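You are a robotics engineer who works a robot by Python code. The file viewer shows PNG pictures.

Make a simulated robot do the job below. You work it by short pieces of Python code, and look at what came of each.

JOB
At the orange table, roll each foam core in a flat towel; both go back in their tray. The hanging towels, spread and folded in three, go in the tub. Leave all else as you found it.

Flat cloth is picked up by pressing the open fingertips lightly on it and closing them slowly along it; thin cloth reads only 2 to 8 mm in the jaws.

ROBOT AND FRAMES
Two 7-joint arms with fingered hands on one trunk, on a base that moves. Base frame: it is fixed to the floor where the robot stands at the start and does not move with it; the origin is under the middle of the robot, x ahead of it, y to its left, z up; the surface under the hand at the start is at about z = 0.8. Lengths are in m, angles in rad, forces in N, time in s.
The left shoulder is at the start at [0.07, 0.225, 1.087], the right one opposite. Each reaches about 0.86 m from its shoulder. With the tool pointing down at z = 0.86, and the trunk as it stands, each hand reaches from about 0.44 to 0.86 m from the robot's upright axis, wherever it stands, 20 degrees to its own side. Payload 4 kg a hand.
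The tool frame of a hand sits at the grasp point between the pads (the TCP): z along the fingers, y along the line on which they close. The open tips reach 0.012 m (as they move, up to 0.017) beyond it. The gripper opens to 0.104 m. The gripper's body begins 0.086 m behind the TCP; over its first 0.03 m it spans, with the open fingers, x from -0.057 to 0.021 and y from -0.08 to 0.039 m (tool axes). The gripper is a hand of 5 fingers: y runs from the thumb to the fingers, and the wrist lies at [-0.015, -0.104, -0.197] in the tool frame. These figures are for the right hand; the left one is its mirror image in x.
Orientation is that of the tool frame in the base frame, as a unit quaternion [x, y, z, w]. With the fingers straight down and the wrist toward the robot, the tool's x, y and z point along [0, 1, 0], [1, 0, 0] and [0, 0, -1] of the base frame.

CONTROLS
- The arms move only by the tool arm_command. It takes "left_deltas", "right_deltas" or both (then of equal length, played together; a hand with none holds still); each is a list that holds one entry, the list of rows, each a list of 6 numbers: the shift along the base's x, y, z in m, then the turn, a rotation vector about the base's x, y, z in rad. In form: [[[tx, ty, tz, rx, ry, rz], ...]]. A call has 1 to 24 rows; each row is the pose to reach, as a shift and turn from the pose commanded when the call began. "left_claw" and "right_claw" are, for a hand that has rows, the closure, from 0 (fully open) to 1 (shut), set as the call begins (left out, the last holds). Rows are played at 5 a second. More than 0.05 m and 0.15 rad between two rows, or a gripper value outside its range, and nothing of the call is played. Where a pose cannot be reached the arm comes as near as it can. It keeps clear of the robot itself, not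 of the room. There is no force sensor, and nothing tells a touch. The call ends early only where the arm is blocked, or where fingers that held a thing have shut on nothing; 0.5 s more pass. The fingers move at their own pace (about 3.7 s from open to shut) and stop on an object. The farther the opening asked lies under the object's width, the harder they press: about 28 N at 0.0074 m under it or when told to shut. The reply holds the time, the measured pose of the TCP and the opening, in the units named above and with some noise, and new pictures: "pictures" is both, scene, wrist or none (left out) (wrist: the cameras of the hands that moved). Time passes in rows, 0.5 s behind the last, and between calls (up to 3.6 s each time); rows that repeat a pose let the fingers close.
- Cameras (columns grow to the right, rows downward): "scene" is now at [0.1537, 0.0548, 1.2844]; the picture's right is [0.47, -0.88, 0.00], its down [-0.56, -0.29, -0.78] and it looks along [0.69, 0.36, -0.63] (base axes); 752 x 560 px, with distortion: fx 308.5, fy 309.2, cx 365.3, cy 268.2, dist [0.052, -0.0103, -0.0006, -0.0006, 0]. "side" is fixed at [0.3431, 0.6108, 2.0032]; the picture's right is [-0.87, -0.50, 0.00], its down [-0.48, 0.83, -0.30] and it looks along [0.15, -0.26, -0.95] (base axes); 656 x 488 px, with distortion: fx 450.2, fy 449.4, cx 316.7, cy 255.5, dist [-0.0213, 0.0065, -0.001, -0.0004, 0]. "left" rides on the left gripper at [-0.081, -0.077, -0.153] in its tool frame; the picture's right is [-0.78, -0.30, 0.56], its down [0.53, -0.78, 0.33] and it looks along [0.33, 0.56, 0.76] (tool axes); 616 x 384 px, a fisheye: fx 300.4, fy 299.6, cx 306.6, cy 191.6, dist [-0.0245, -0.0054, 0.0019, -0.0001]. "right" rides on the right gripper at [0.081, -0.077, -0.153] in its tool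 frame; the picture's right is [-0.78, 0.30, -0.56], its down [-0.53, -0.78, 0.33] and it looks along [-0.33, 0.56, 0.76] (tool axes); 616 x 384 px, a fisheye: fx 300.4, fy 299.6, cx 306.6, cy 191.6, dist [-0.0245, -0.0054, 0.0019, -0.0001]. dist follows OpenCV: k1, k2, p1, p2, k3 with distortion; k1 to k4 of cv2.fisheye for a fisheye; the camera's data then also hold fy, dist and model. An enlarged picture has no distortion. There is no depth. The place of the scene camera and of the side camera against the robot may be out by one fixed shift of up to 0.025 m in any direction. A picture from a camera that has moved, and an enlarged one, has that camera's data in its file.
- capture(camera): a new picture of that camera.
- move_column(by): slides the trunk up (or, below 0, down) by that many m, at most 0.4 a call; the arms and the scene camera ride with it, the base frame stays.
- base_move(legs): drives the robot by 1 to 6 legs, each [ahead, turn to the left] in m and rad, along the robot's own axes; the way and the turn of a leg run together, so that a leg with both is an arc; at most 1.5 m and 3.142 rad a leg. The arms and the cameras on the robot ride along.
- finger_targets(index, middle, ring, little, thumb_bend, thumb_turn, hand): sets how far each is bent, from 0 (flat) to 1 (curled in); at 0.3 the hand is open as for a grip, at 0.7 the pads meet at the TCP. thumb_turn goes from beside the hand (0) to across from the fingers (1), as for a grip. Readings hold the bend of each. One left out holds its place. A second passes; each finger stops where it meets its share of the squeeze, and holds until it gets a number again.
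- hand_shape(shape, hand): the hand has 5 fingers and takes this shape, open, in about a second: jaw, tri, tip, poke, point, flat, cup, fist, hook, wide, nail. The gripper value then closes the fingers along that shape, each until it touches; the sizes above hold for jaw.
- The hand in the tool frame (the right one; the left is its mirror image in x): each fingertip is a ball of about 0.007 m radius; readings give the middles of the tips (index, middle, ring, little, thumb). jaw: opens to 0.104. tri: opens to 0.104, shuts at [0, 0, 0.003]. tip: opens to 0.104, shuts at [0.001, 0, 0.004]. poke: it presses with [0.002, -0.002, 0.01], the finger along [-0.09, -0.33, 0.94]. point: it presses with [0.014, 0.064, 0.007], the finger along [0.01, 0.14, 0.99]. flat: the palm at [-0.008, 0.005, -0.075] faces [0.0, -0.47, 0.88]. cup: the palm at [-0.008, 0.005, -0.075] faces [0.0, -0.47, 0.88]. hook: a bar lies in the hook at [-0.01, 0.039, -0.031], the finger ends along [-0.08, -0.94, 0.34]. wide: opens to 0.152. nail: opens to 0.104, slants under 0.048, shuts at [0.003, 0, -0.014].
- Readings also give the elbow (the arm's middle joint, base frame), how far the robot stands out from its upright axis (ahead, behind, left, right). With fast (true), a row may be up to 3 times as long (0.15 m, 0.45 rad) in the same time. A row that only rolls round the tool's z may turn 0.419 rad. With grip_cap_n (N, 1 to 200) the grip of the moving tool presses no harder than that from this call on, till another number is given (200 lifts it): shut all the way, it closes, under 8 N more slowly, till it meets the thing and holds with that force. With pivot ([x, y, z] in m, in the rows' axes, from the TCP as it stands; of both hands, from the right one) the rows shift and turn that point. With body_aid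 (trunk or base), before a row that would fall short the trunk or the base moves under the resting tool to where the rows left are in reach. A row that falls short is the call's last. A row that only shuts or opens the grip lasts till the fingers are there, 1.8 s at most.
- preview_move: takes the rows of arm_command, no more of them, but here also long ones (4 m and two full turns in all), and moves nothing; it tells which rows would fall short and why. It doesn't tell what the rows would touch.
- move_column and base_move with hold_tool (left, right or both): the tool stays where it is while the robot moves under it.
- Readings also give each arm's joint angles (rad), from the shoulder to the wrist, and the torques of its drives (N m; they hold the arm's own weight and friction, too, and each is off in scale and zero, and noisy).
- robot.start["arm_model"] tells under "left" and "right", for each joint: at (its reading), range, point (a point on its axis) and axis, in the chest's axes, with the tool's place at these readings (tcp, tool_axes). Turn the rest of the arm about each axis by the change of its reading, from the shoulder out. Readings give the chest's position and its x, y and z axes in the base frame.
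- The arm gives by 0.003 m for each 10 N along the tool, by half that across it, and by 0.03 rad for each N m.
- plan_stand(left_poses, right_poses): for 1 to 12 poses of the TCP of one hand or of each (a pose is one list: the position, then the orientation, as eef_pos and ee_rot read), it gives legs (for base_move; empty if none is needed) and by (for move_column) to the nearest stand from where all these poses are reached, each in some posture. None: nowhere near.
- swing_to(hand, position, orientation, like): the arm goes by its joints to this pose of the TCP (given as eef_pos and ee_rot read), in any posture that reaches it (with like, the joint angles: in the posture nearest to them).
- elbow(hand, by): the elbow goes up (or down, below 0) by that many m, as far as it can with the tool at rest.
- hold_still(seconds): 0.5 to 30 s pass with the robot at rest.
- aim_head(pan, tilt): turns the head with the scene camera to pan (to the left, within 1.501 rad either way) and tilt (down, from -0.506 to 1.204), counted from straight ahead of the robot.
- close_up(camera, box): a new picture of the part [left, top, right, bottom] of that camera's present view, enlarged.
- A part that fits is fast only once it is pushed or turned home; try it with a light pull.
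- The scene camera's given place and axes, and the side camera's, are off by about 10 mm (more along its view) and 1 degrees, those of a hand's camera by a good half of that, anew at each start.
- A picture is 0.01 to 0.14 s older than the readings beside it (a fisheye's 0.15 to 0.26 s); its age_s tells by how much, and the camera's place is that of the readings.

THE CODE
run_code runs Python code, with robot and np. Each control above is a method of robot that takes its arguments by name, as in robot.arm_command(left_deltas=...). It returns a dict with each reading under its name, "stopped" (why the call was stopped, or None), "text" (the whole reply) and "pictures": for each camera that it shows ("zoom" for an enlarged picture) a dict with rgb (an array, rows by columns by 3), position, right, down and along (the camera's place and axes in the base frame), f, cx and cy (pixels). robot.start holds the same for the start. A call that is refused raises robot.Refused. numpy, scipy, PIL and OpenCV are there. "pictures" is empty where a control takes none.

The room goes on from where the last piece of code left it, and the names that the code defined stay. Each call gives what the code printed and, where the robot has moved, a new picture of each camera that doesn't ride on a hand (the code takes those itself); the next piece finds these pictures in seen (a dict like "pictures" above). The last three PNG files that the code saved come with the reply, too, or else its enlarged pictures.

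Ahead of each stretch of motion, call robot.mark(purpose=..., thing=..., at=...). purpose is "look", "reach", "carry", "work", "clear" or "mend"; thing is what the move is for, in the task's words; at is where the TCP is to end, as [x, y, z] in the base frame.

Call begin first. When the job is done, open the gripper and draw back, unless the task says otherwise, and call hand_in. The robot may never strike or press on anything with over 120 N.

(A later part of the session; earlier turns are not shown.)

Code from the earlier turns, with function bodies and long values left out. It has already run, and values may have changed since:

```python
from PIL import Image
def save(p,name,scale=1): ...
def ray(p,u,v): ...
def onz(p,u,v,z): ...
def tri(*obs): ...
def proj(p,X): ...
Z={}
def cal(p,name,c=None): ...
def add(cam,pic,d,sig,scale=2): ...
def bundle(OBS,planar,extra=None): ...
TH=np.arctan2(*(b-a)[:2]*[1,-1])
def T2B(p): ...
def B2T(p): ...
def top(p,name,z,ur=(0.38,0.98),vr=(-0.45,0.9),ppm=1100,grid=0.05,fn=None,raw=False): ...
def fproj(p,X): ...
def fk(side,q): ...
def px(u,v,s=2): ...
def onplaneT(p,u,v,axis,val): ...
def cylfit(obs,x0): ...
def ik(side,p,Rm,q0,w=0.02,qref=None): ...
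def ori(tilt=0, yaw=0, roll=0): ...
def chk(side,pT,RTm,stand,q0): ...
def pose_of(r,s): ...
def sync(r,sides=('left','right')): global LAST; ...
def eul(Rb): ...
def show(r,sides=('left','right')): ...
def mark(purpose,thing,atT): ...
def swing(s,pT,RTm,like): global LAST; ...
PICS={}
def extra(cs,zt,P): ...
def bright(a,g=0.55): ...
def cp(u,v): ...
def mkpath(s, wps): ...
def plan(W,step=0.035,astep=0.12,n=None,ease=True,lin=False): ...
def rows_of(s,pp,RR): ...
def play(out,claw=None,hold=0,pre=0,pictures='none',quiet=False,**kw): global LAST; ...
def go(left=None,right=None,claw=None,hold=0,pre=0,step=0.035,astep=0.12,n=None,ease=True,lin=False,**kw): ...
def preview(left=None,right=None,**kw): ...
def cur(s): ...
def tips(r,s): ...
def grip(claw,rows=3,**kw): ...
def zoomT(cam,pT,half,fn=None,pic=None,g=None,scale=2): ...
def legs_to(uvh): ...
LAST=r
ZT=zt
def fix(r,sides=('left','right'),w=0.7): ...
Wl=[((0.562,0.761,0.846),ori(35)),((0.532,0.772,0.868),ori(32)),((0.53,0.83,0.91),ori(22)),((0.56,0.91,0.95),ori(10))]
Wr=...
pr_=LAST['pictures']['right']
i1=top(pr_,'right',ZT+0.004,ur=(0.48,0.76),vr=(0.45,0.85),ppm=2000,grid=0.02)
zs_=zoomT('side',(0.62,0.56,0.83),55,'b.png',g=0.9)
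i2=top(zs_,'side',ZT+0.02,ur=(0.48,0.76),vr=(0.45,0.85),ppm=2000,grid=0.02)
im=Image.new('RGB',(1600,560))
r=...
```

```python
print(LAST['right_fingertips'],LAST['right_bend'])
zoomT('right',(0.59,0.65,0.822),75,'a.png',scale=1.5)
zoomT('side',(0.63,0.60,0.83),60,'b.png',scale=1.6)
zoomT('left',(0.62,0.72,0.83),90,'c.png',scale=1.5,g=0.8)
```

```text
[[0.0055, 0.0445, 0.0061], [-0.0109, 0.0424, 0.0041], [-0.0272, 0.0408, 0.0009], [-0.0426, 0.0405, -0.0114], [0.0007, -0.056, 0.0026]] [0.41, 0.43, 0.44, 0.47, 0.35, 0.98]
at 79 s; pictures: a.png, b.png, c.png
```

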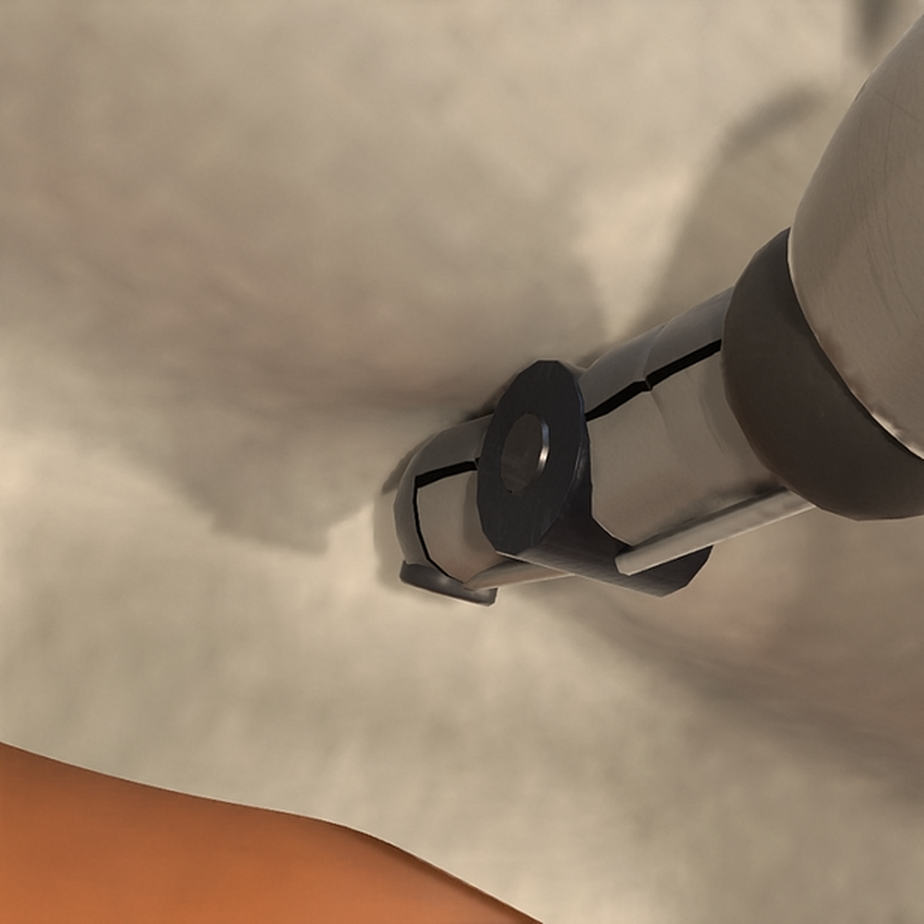

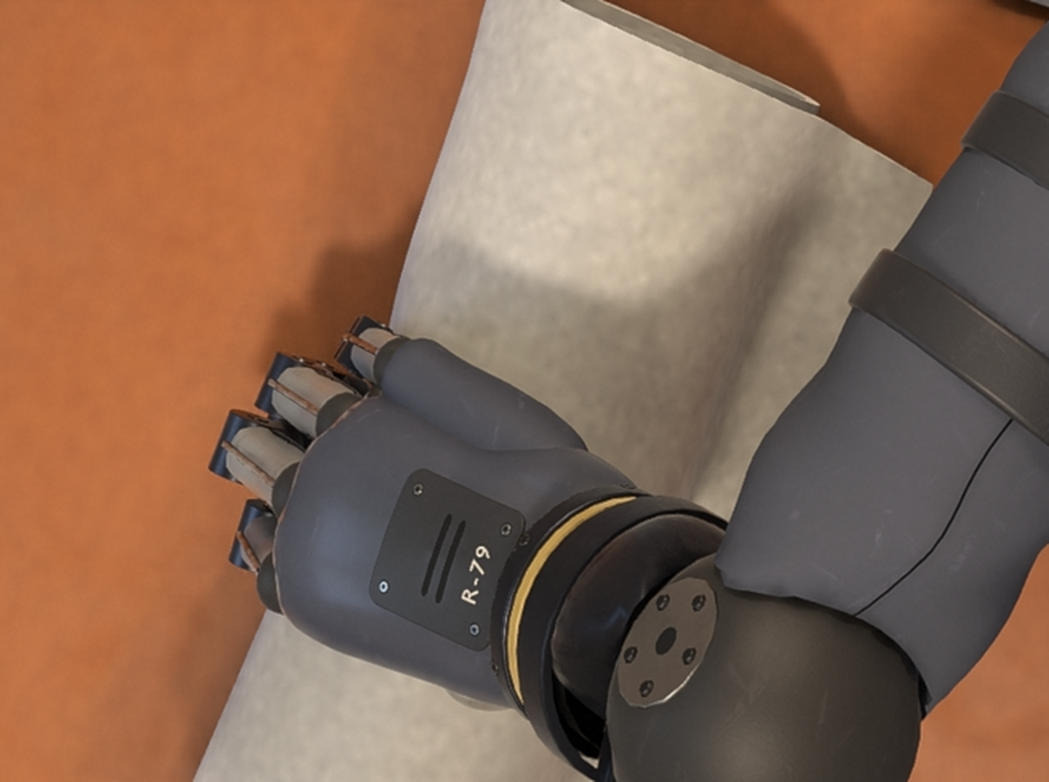

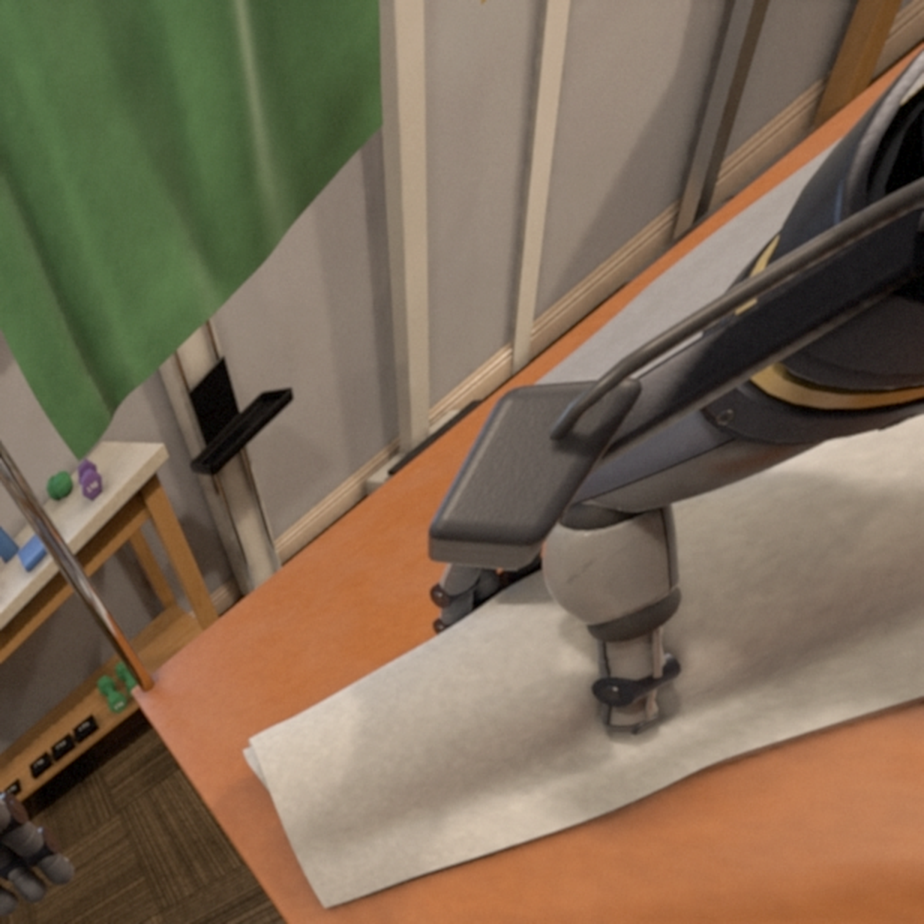

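```python
mark('carry','core rolled in the white towel to the tray',(0.52,-0.145,0.832))
r=go(right=[((0.642,0.646,0.85),ori(0,-4.5)),((0.635,0.64,0.90),ori(0,-4.5))],step=0.014,pictures='wrist')
print(r['right_fingertips'],r['right_bend'])
save(r['pictures']['right'],'a.png',2)
zoomT('left',(0.62,0.70,0.88),110,'b.png',scale=1.6,g=0.8)
zoomT('side',(0.63,0.58,0.88),60,'c.png',scale=1.6)
```

```text
note: ["right joints allow a turn about the tool's z of: [0.524, -4.014]"]
rows 8
t 80.5 stopped None chest [-0.0517, 0.6478, 1.2514]
  right T [0.6351 0.6403 0.9005] tilt/yaw/roll [ 0.1 -4.7  0.2] err [0.0001 0.0003 0.0005] open 0.0831 
    q [0.759, 0.244, -1.15, 1.817, 0.185, -1.679, 1.234] tq [13.48, -2.54, 4.53, 4.95, -0.79, 0.08, 0.02] elbowT [0.43 0.35 1.02]
[[0.0055, 0.0445, 0.0061], [-0.0109, 0.0424, 0.0041], [-0.0272, 0.0408, 0.0009], [-0.0426, 0.0405, -0.0114], [0.0006, -0.0555, 0.0025]] [0.41, 0.43, 0.44, 0.47, 0.35, 0.98]
at 81 s; pictures: scene, side, a.png, b.png, c.png
```

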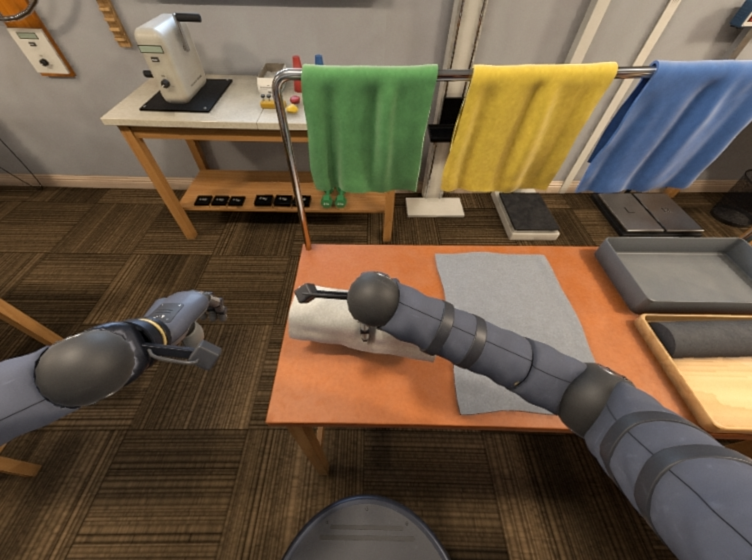

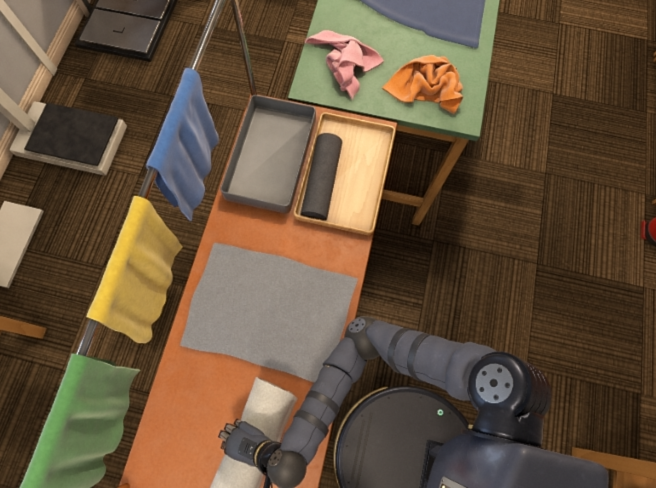

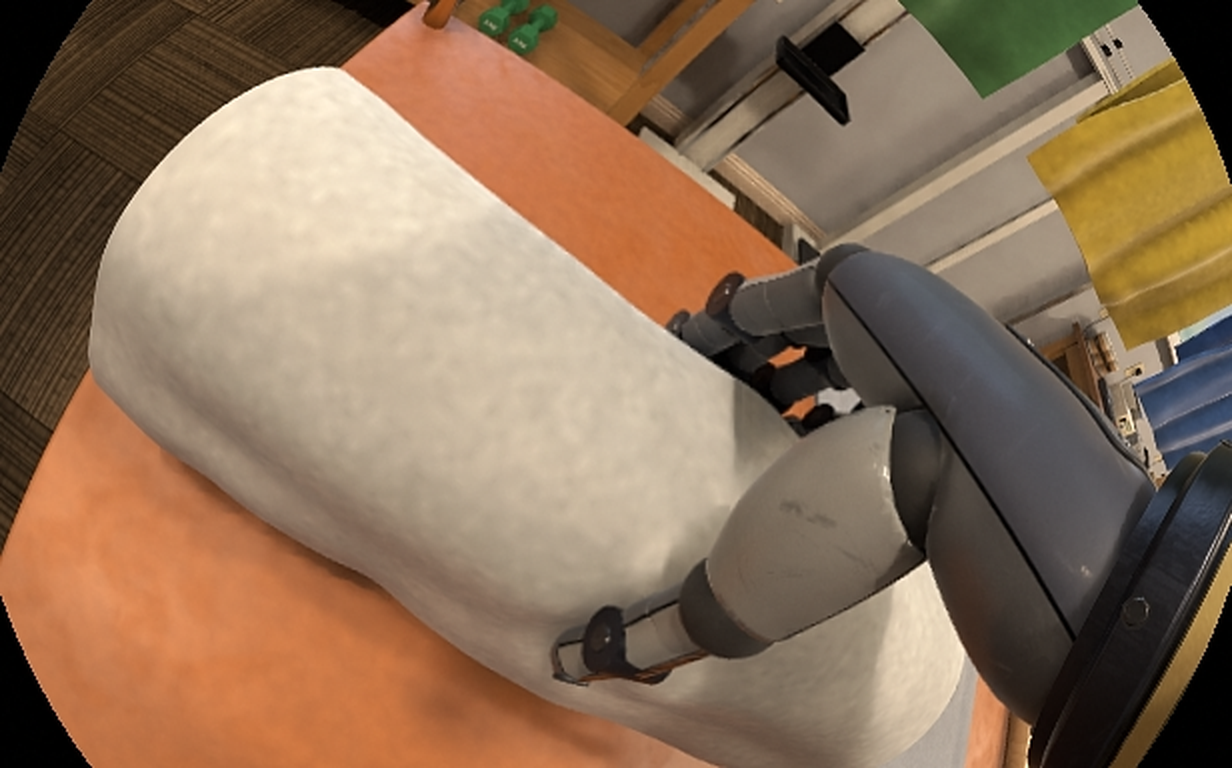

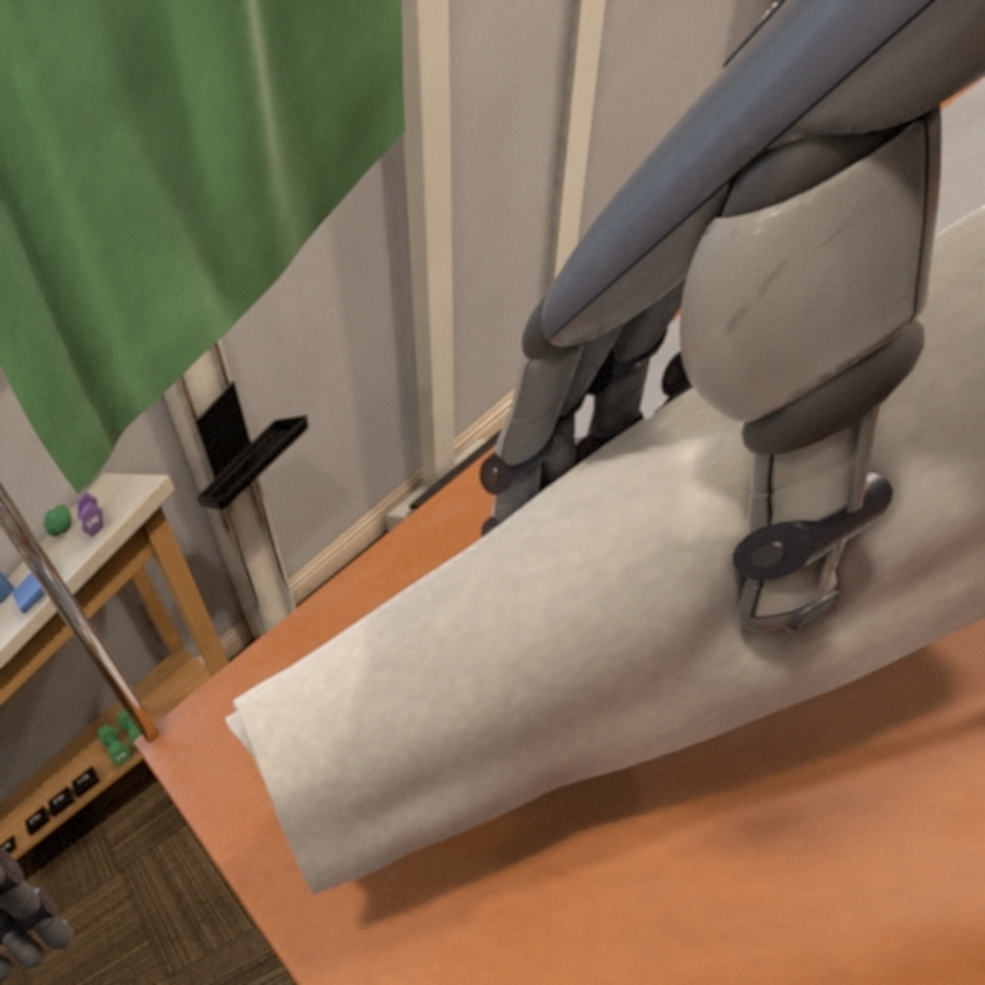

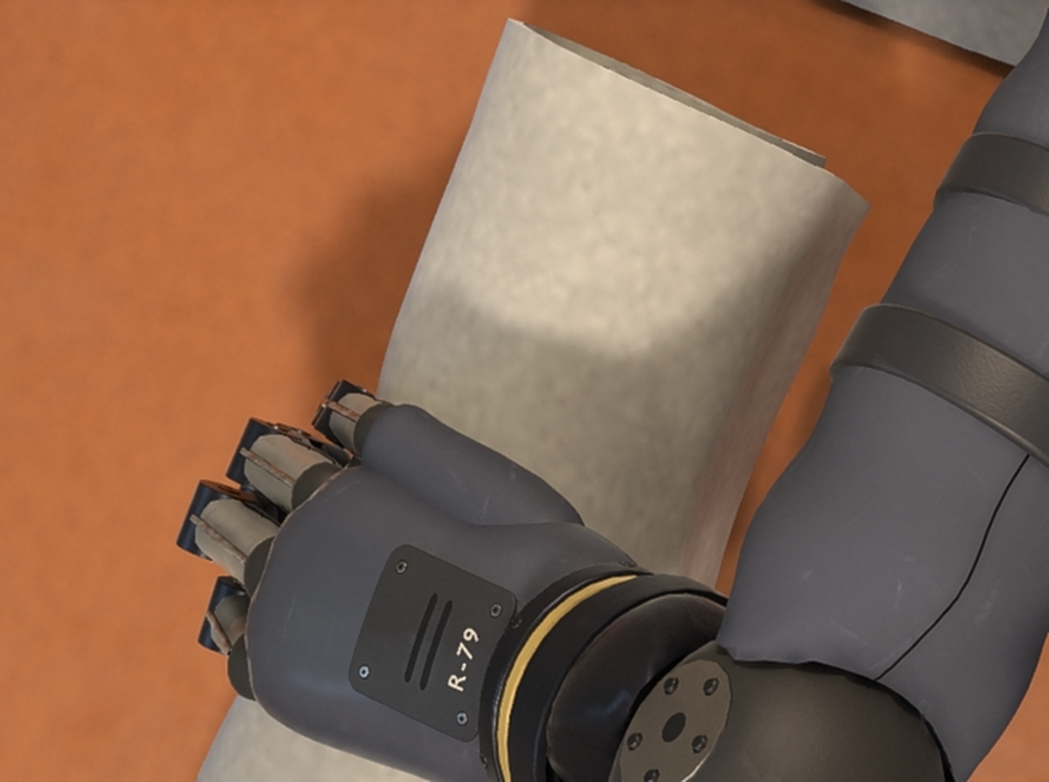

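```python
r=go(right=[((0.62,0.60,0.955),ori(0,-2))],step=0.025)
L=legs_to((0.135,0.305,0));print(L)
r=robot.base_move(legs=L);sync(r);show(r);print(r['robot x, y, heading'],B2T(r['chest position']),np.degrees(r['robot x, y, heading'][2]-TH))
PICS['sc3']=r['pictures']['scene'];PICS['r5']=robot.capture(camera='right')['pictures']['right'];save(PICS['r5'],'a.png',2)
p=cur('right')[0]
Z['a']=zoomT('side',p,90,'b.png',scale=2)
Z['b']=zoomT('scene',p,130,'c.png',scale=2)
```

```text
note: ["right joints allow a turn about the tool's z of: [0.349, -4.189]"]
rows 5
t 82.0 stopped None chest [-0.0518, 0.6475, 1.2507]
  right T [0.6205 0.5998 0.9553] tilt/yaw/roll [-0.2 -2.5 -0.1] err [ 0.0005 -0.0002  0.0003] open 0.0834 
    q [0.808, 0.358, -1.072, 2.016, 0.311, -1.791, 1.175] tq [13.1, -0.49, 4.83, 3.97, -0.66, 0.14, -0.05] elbowT [0.43 0.31 1.04]
[[0.0, -1.556763989446224], [0.33140744262808897, 0.0], [0.0, 1.5564989993629874]]
t 129.4 stopped None chest [0.0543, 0.342, 1.2507]
  left T [0.5714 0.5946 0.9503] tilt/yaw/roll [10.1  0.9 -0.3] err [0. 0. 0.] open 0.0422 
    q [0.19, 1.276, -0.616, 2.424, 0.33, -1.121, 1.175] tq [5.96, 9.79, 5.54, 3.22, -0.76, 0.49, 0.03] elbowT [0.24 0.85 1.15]
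  right T [0.6374 0.2856 0.9555] tilt/yaw/roll [-0.2 -1.3 -0.3] err [0. 0. 0.] open 0.0831 
    q [0.808, 0.358, -1.073, 2.018, 0.311, -1.794, 1.175] tq [13.06, -0.63, 4.66, 4.07, -0.8, 0.06, -0.01] elbowT [ 0.46 -0.01  1.04]
[0.0578, 0.3393, 0.299] [0.1472 0.3134 1.2507] 0.9892110651046591
at 130 s; pictures: scene, side, a.png, b.png, c.png
```

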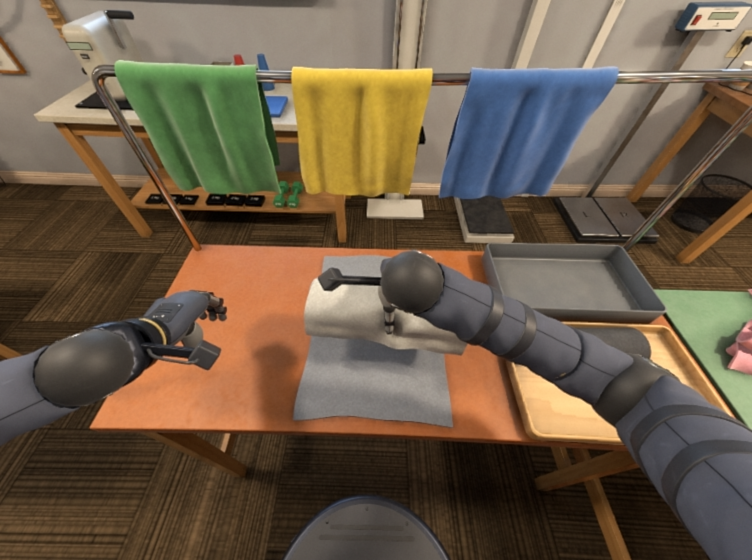

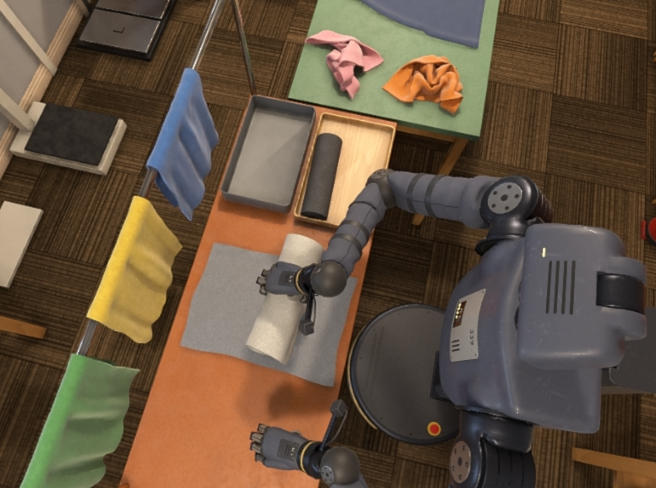

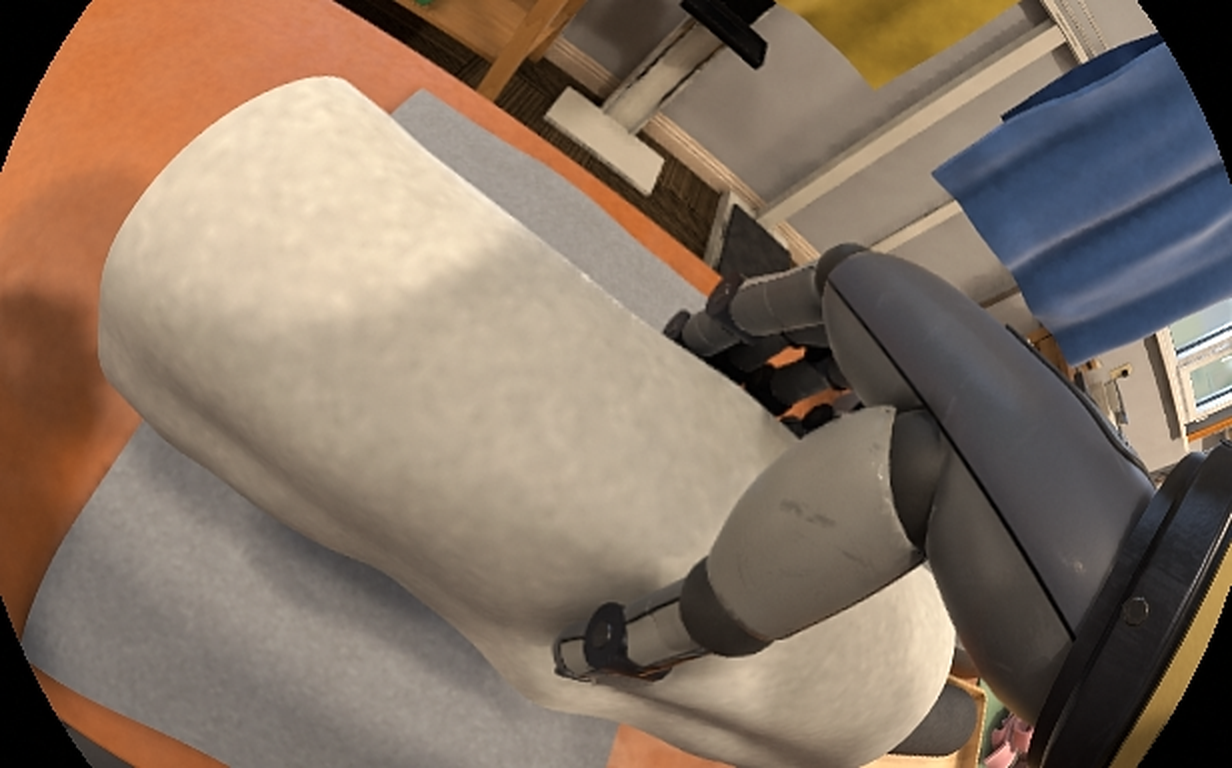

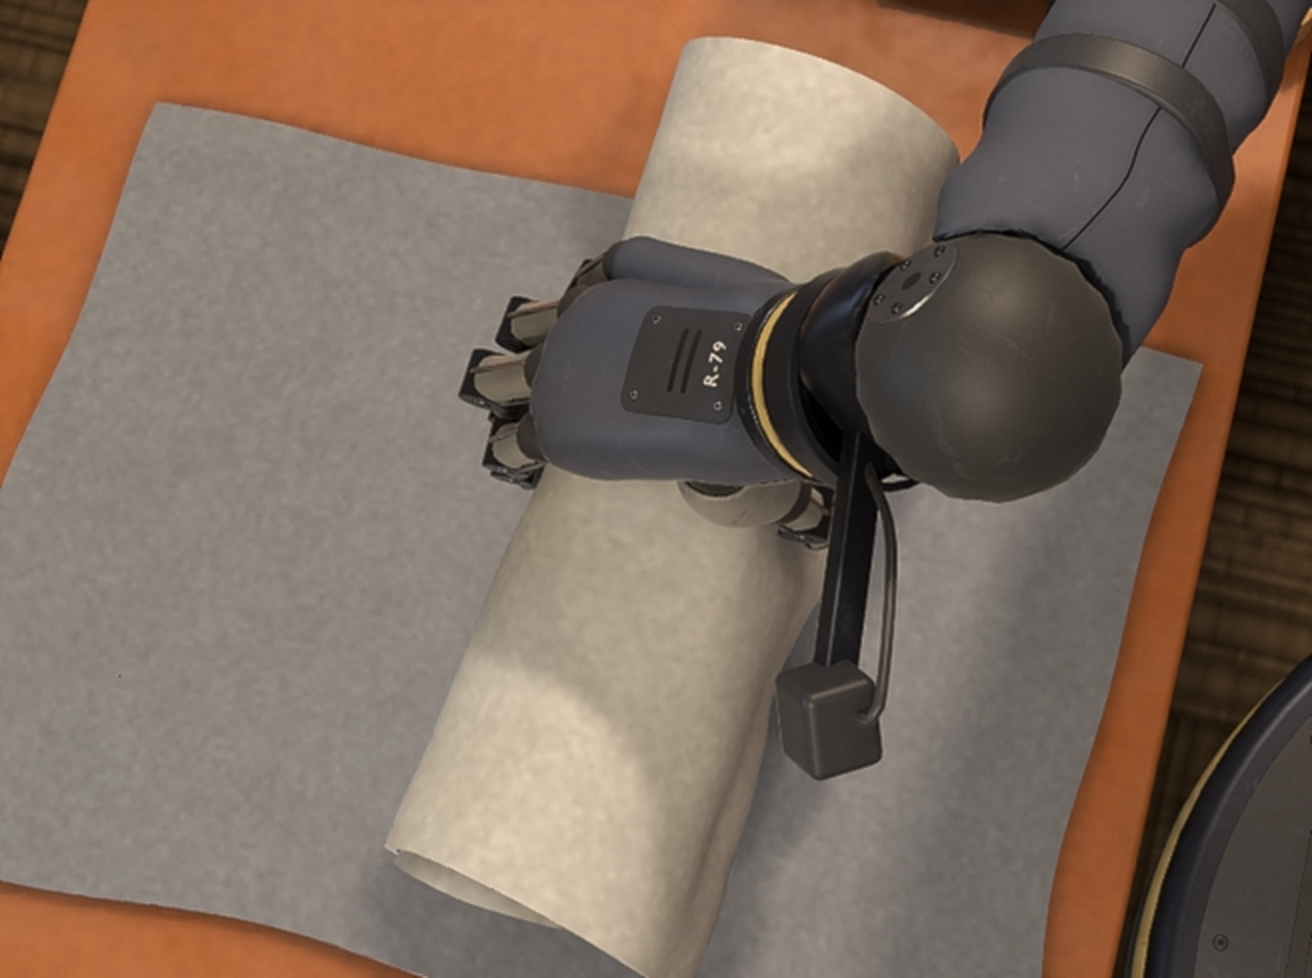

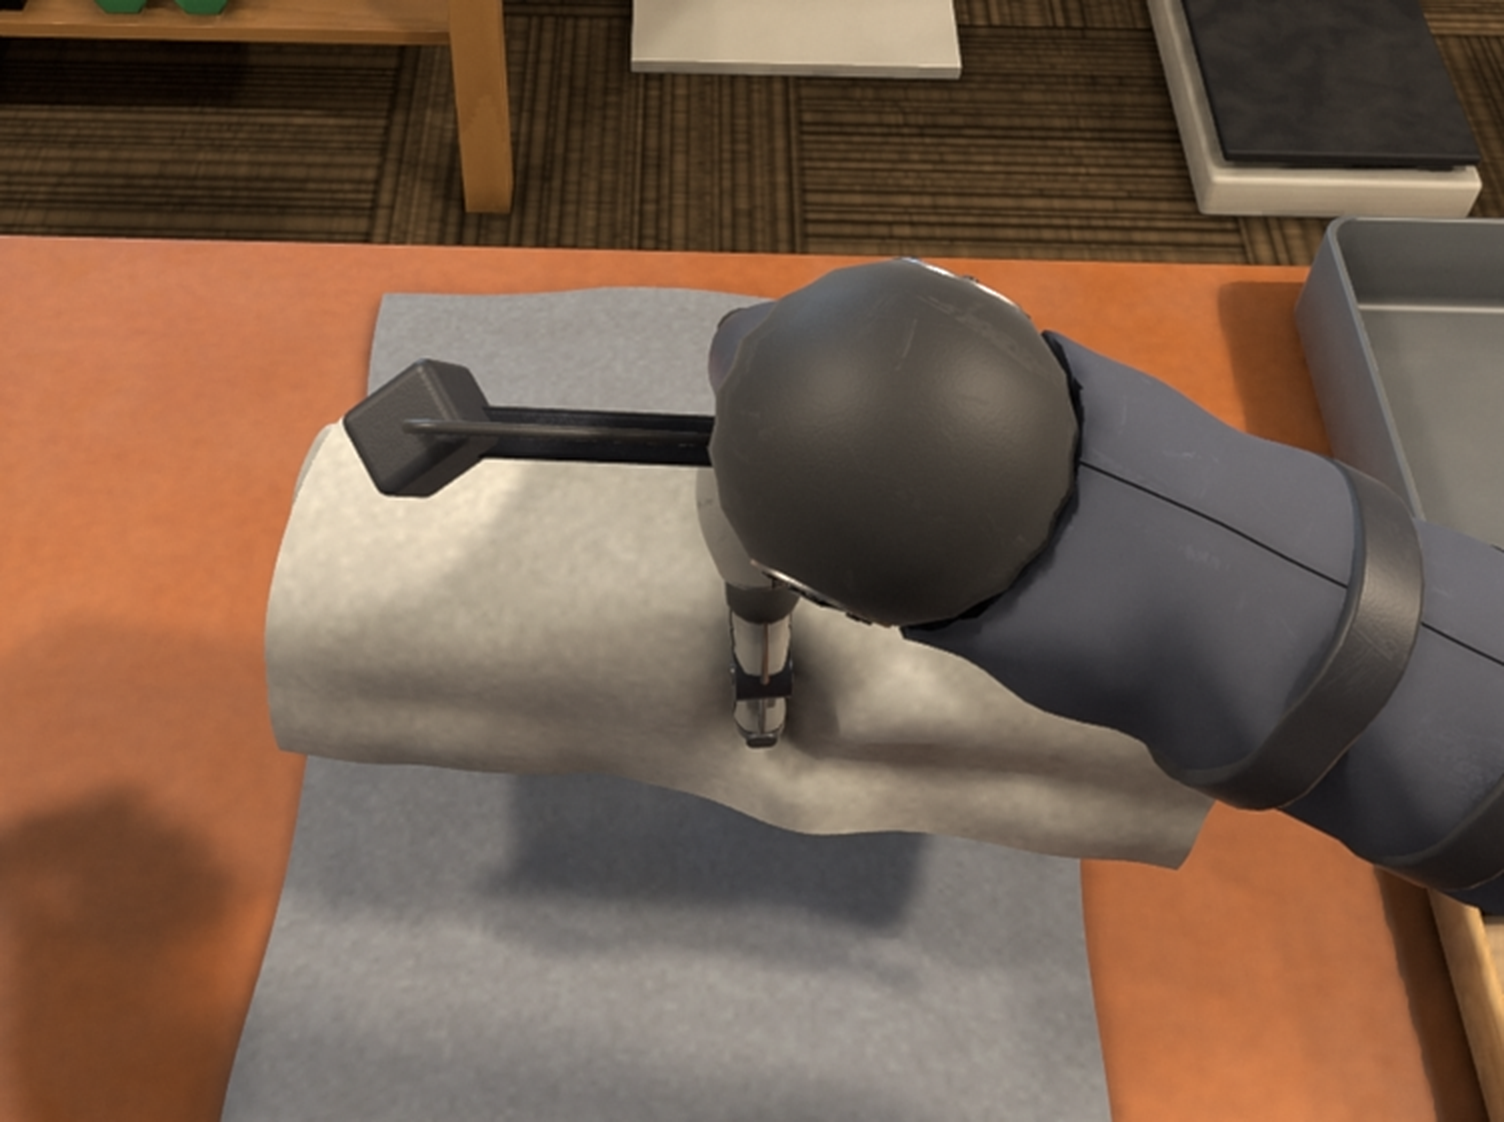

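```python
print(LAST['right_fingertips'])
za=cal(Z['a'],'side');zb=cal(Z['b'],'scene')
print('far silhouette',[B2T(onz(za,*px(*uv),0.945)) for uv in [(686,42),(625,235),(500,565),(440,725),(387,848)]])
print('near',[B2T(onz(za,*px(*uv),0.935)) for uv in [(958,155),(820,610),(770,720),(730,860),(697,975)]])
Z['c']=zoomT('left',(0.62,0.38,0.93),100,'a.png',scale=2,g=0.8)
Z['d']=zoomT('side',(0.63,0.40,0.93),55,'b.png',scale=2,g=0.8)
print('check grey corners',B2T(onz(zb,*px(383,294),ZT+.003)),B2T(onz(za,*px(157,102),ZT+.003)),B2T(onz(za,*px(1202,365),ZT+.003)),B2T(onz(cal(PICS['r5'],'right'),*px(421,89),ZT+.003)))
```

```text
[[0.006, 0.0451, 0.0046], [-0.0109, 0.0424, 0.0041], [-0.0278, 0.0411, 0.0011], [-0.0426, 0.0405, -0.0114], [0.0012, -0.0527, 0.0032]]
far silhouette [array([0.672 , 0.1263, 0.945 ]), array([0.6746, 0.1995, 0.945 ]), array([0.6857, 0.3201, 0.945 ]), array([0.6906, 0.3759, 0.945 ]), array([0.6965, 0.4182, 0.945 ])]
near [array([0.5705, 0.1416, 0.935 ]), array([0.579 , 0.3083, 0.935 ]), array([0.5864, 0.3479, 0.935 ]), array([0.588 , 0.3952, 0.935 ]), array([0.5893, 0.4333, 0.935 ])]
check grey corners [0.8932 0.451  0.8034] [0.8903 0.1508 0.8034] [0.468  0.1601 0.8034] [0.8918 0.4521 0.8034]
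at 130 s; pictures: a.png, b.png
```

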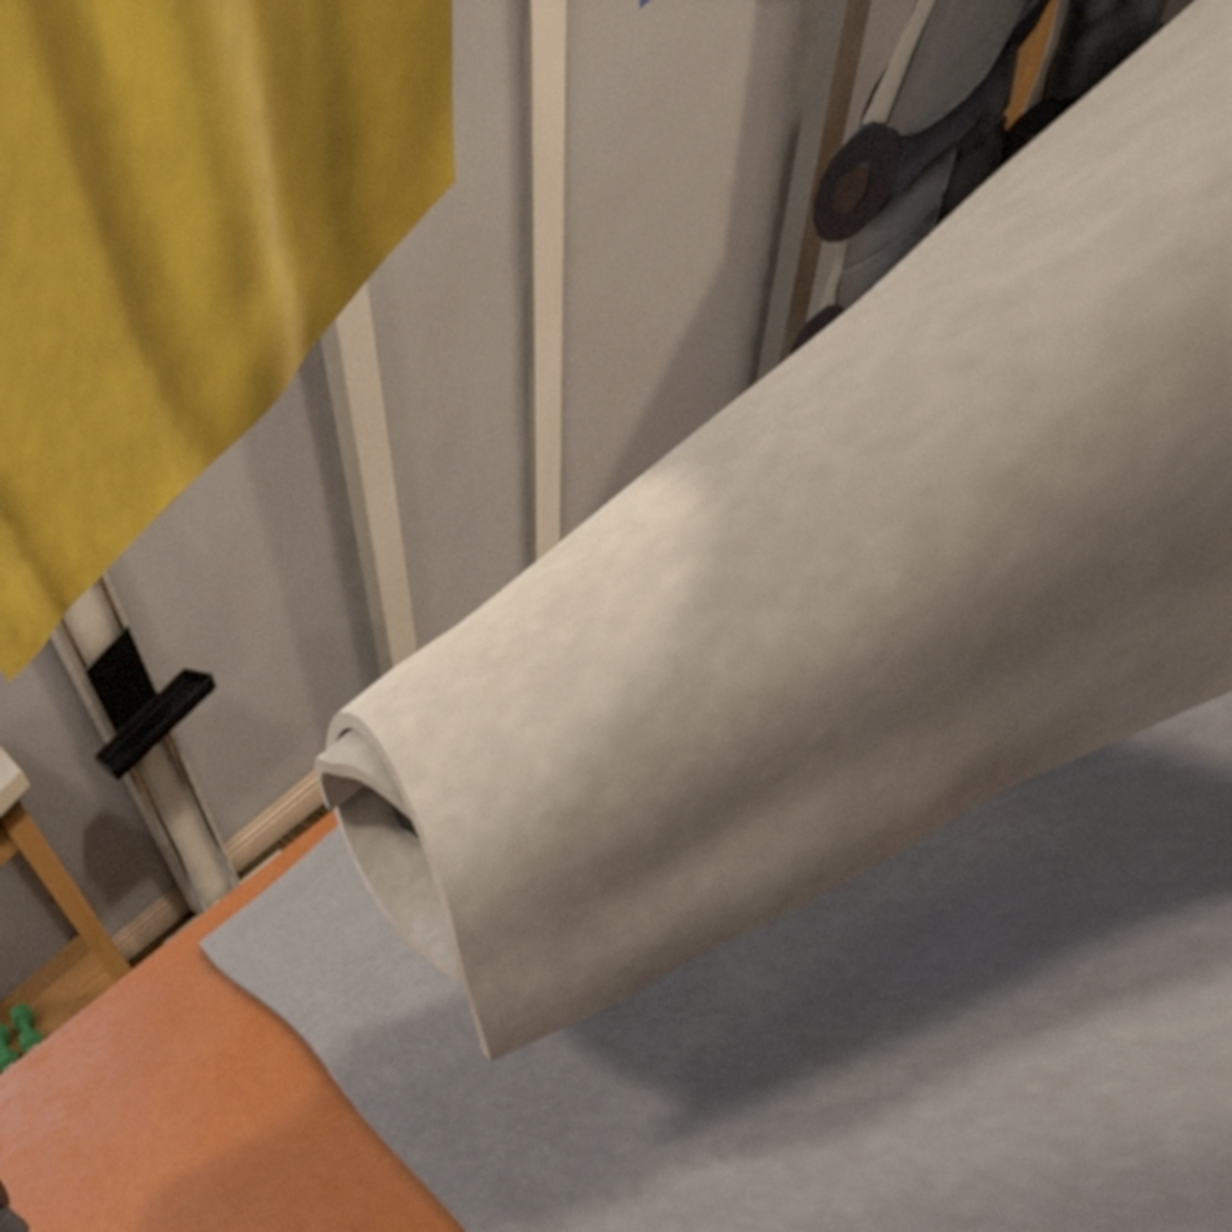

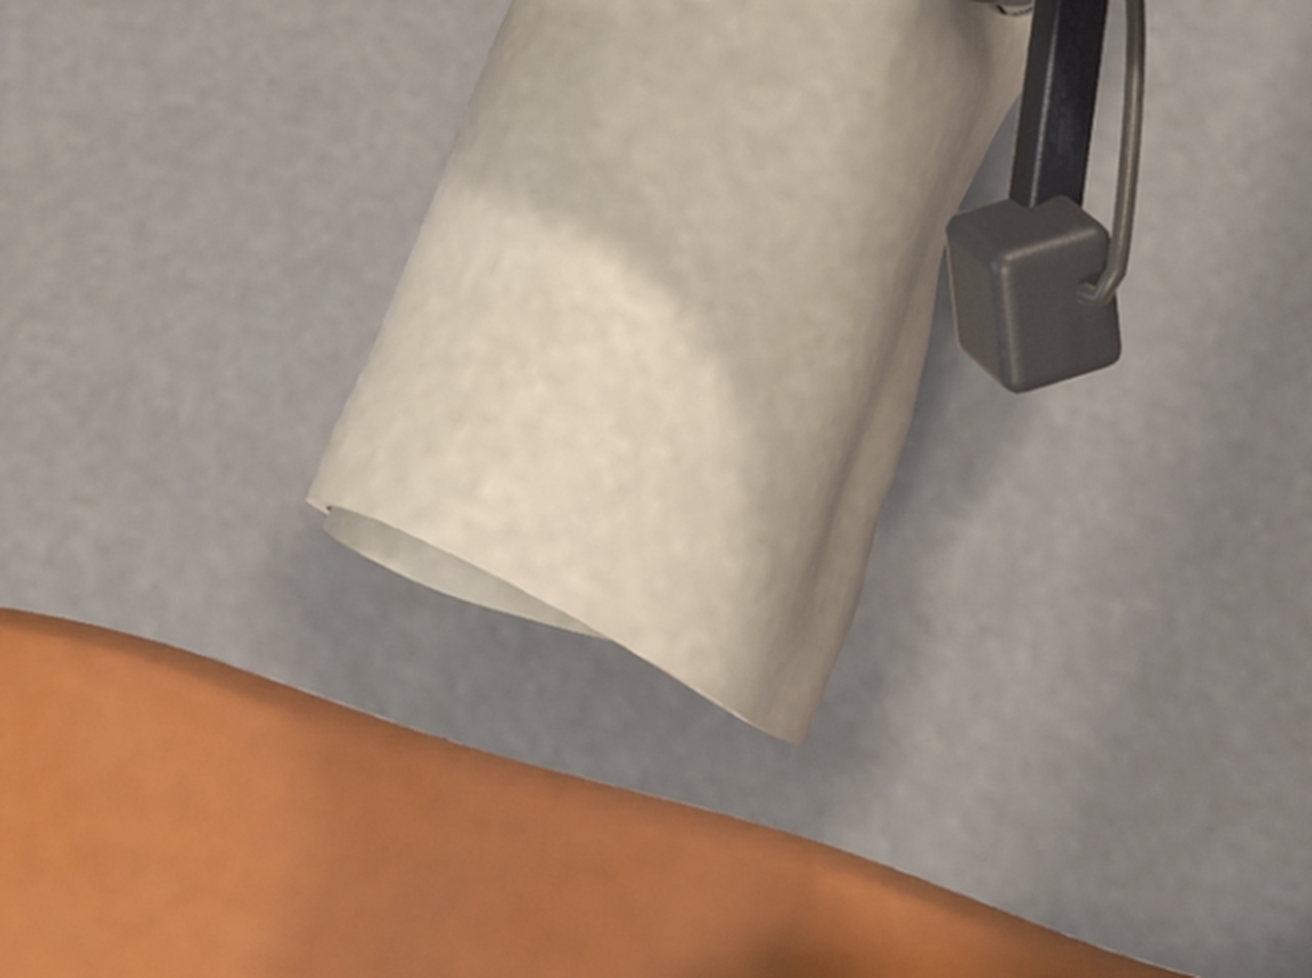

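```python
zc=cal(Z['c'],'left');zd=cal(Z['d'],'side')
X,e=tri((zb,*px(279,748)),(zc,*px(492,1058)),(zd,*px(803,742)));print('tail left corner',B2T(X),e)
X,e=tri((zc,*px(316,760)),(zd,*px(306,499)));print('inner corner',B2T(X),e)
print('tail right corner by z',[B2T(onz(zb,*px(1179,868),z)) for z in(0.905,0.915,0.925)],'mid',[B2T(onz(zb,*px(810,834),z)) for z in(0.905,0.915,0.925)])
print('bottom sheet at left end',[onplaneT(zc,*px(*uv),1,0.428) for uv in [(340,820),(380,905),(420,950),(458,978)]],'top',[onplaneT(zc,*px(*uv),1,0.424) for uv in [(345,712),(385,745),(420,830),(450,925)]])
z=robot.close_up(camera='side',box=[280,95,420,250])['pictures']['zoom']
top(z,'side',0.826,ur=(0.42,0.74),vr=(-0.37,0.07),ppm=2600,grid=0.02,fn='a.png')
```

```text
tail left corner [0.5932 0.4394 0.9099] 0.0011028423359565032
inner corner [0.6951 0.4205 0.9631] 0.0018038762688585331
tail right corner by z [array([0.5629, 0.151 , 0.905 ]), array([0.5582, 0.1542, 0.915 ]), array([0.5534, 0.1574, 0.925 ])] mid [array([0.5709, 0.2668, 0.905 ]), array([0.566 , 0.2678, 0.915 ]), array([0.5611, 0.2688, 0.925 ])]
bottom sheet at left end [array([0.676 , 0.428 , 0.9514]), array([0.6635, 0.428 , 0.9222]), array([0.6443, 0.428 , 0.9119]), array([0.6261, 0.428 , 0.9101])] top [array([0.6664, 0.424 , 0.9841]), array([0.6501, 0.424 , 0.9777]), array([0.6409, 0.424 , 0.9551]), array([0.6335, 0.424 , 0.9245])]
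at 130 s; pictures: a.png
```

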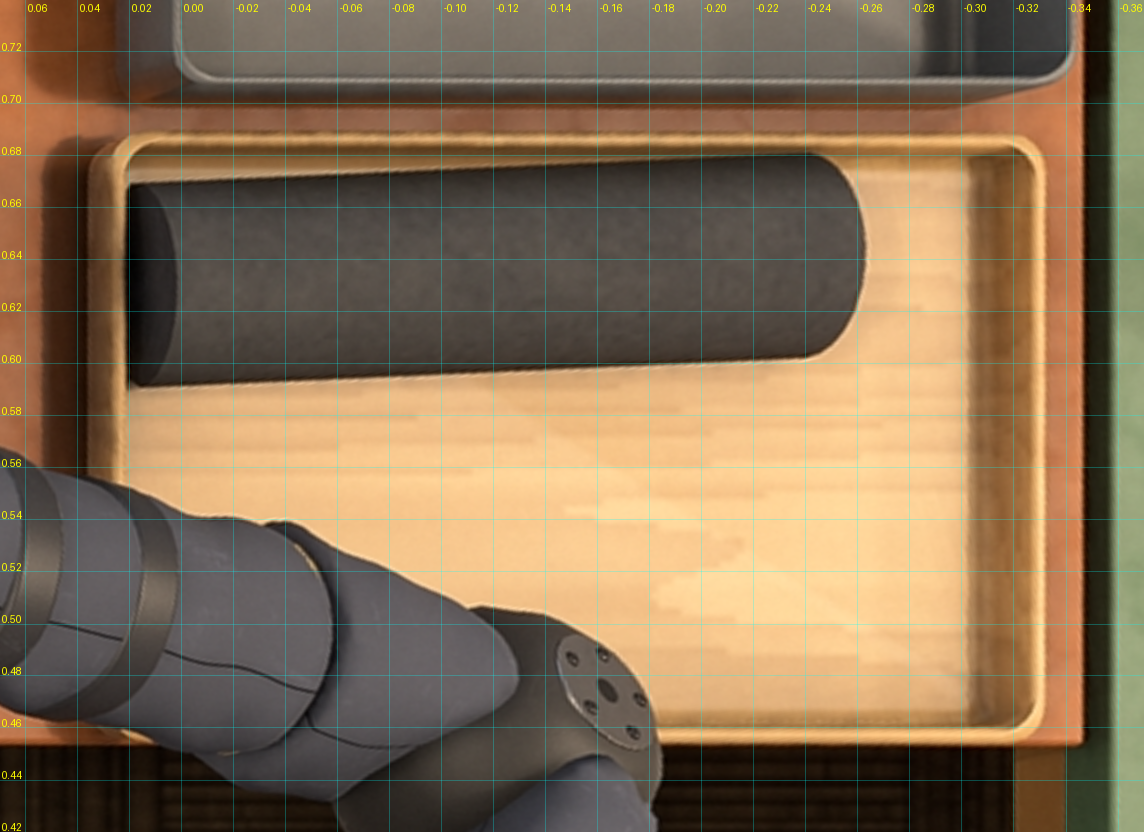

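```python
mark('carry','core rolled in the white towel to the tray',(0.524,-0.149,0.835))
W1=[((0.60,0.08,0.95),ori(6,1.5)),((0.566,-0.13,0.925),ori(14,3.5)),((0.563,-0.149,0.885),ori(15,3.5))]
r=preview(right=W1)
if 'every row is in reach' in r['text']:
    r=go(right=W1,step=0.03,pictures='wrist')
    save(r['pictures']['right'],'a.png',2)
    Z['a']=robot.close_up(camera='side',box=[270,95,430,250])['pictures']['zoom'];save(Z['a'],'b.png',2)
    Z['b']=zoomT('scene',cur('right')[0],120,'c.png',scale=1.6)
```

```text
every row is in reach
right fingertips at the last pose, as now bent (base frame): [[0.623, 0.033, 0.892], [0.626, 0.016, 0.892], [0.63, -0.001, 0.894], [0.631, -0.017, 0.907], [0.535, -0.004, 0.868]]
note: ["right joints allow a turn about the tool's z of: [2.443, 0.0]"]
rows 18
t 134.0 stopped None chest [0.0552, 0.3401, 1.2506]
  right T [ 0.5631 -0.1508  0.885 ] tilt/yaw/roll [14.7  3.4  0.1] err [ 0.0001 -0.0018  0.    ] open 0.0831 
    q [0.623, 1.723, -1.461, 1.99, -0.628, -0.29, 2.166] tq [3.79, 11.77, 5.54, 1.41, -0.19, -0.86, 0.0] elbowT [ 0.21 -0.24  1.28]
at 135 s; pictures: scene, side, a.png, b.png, c.png
```

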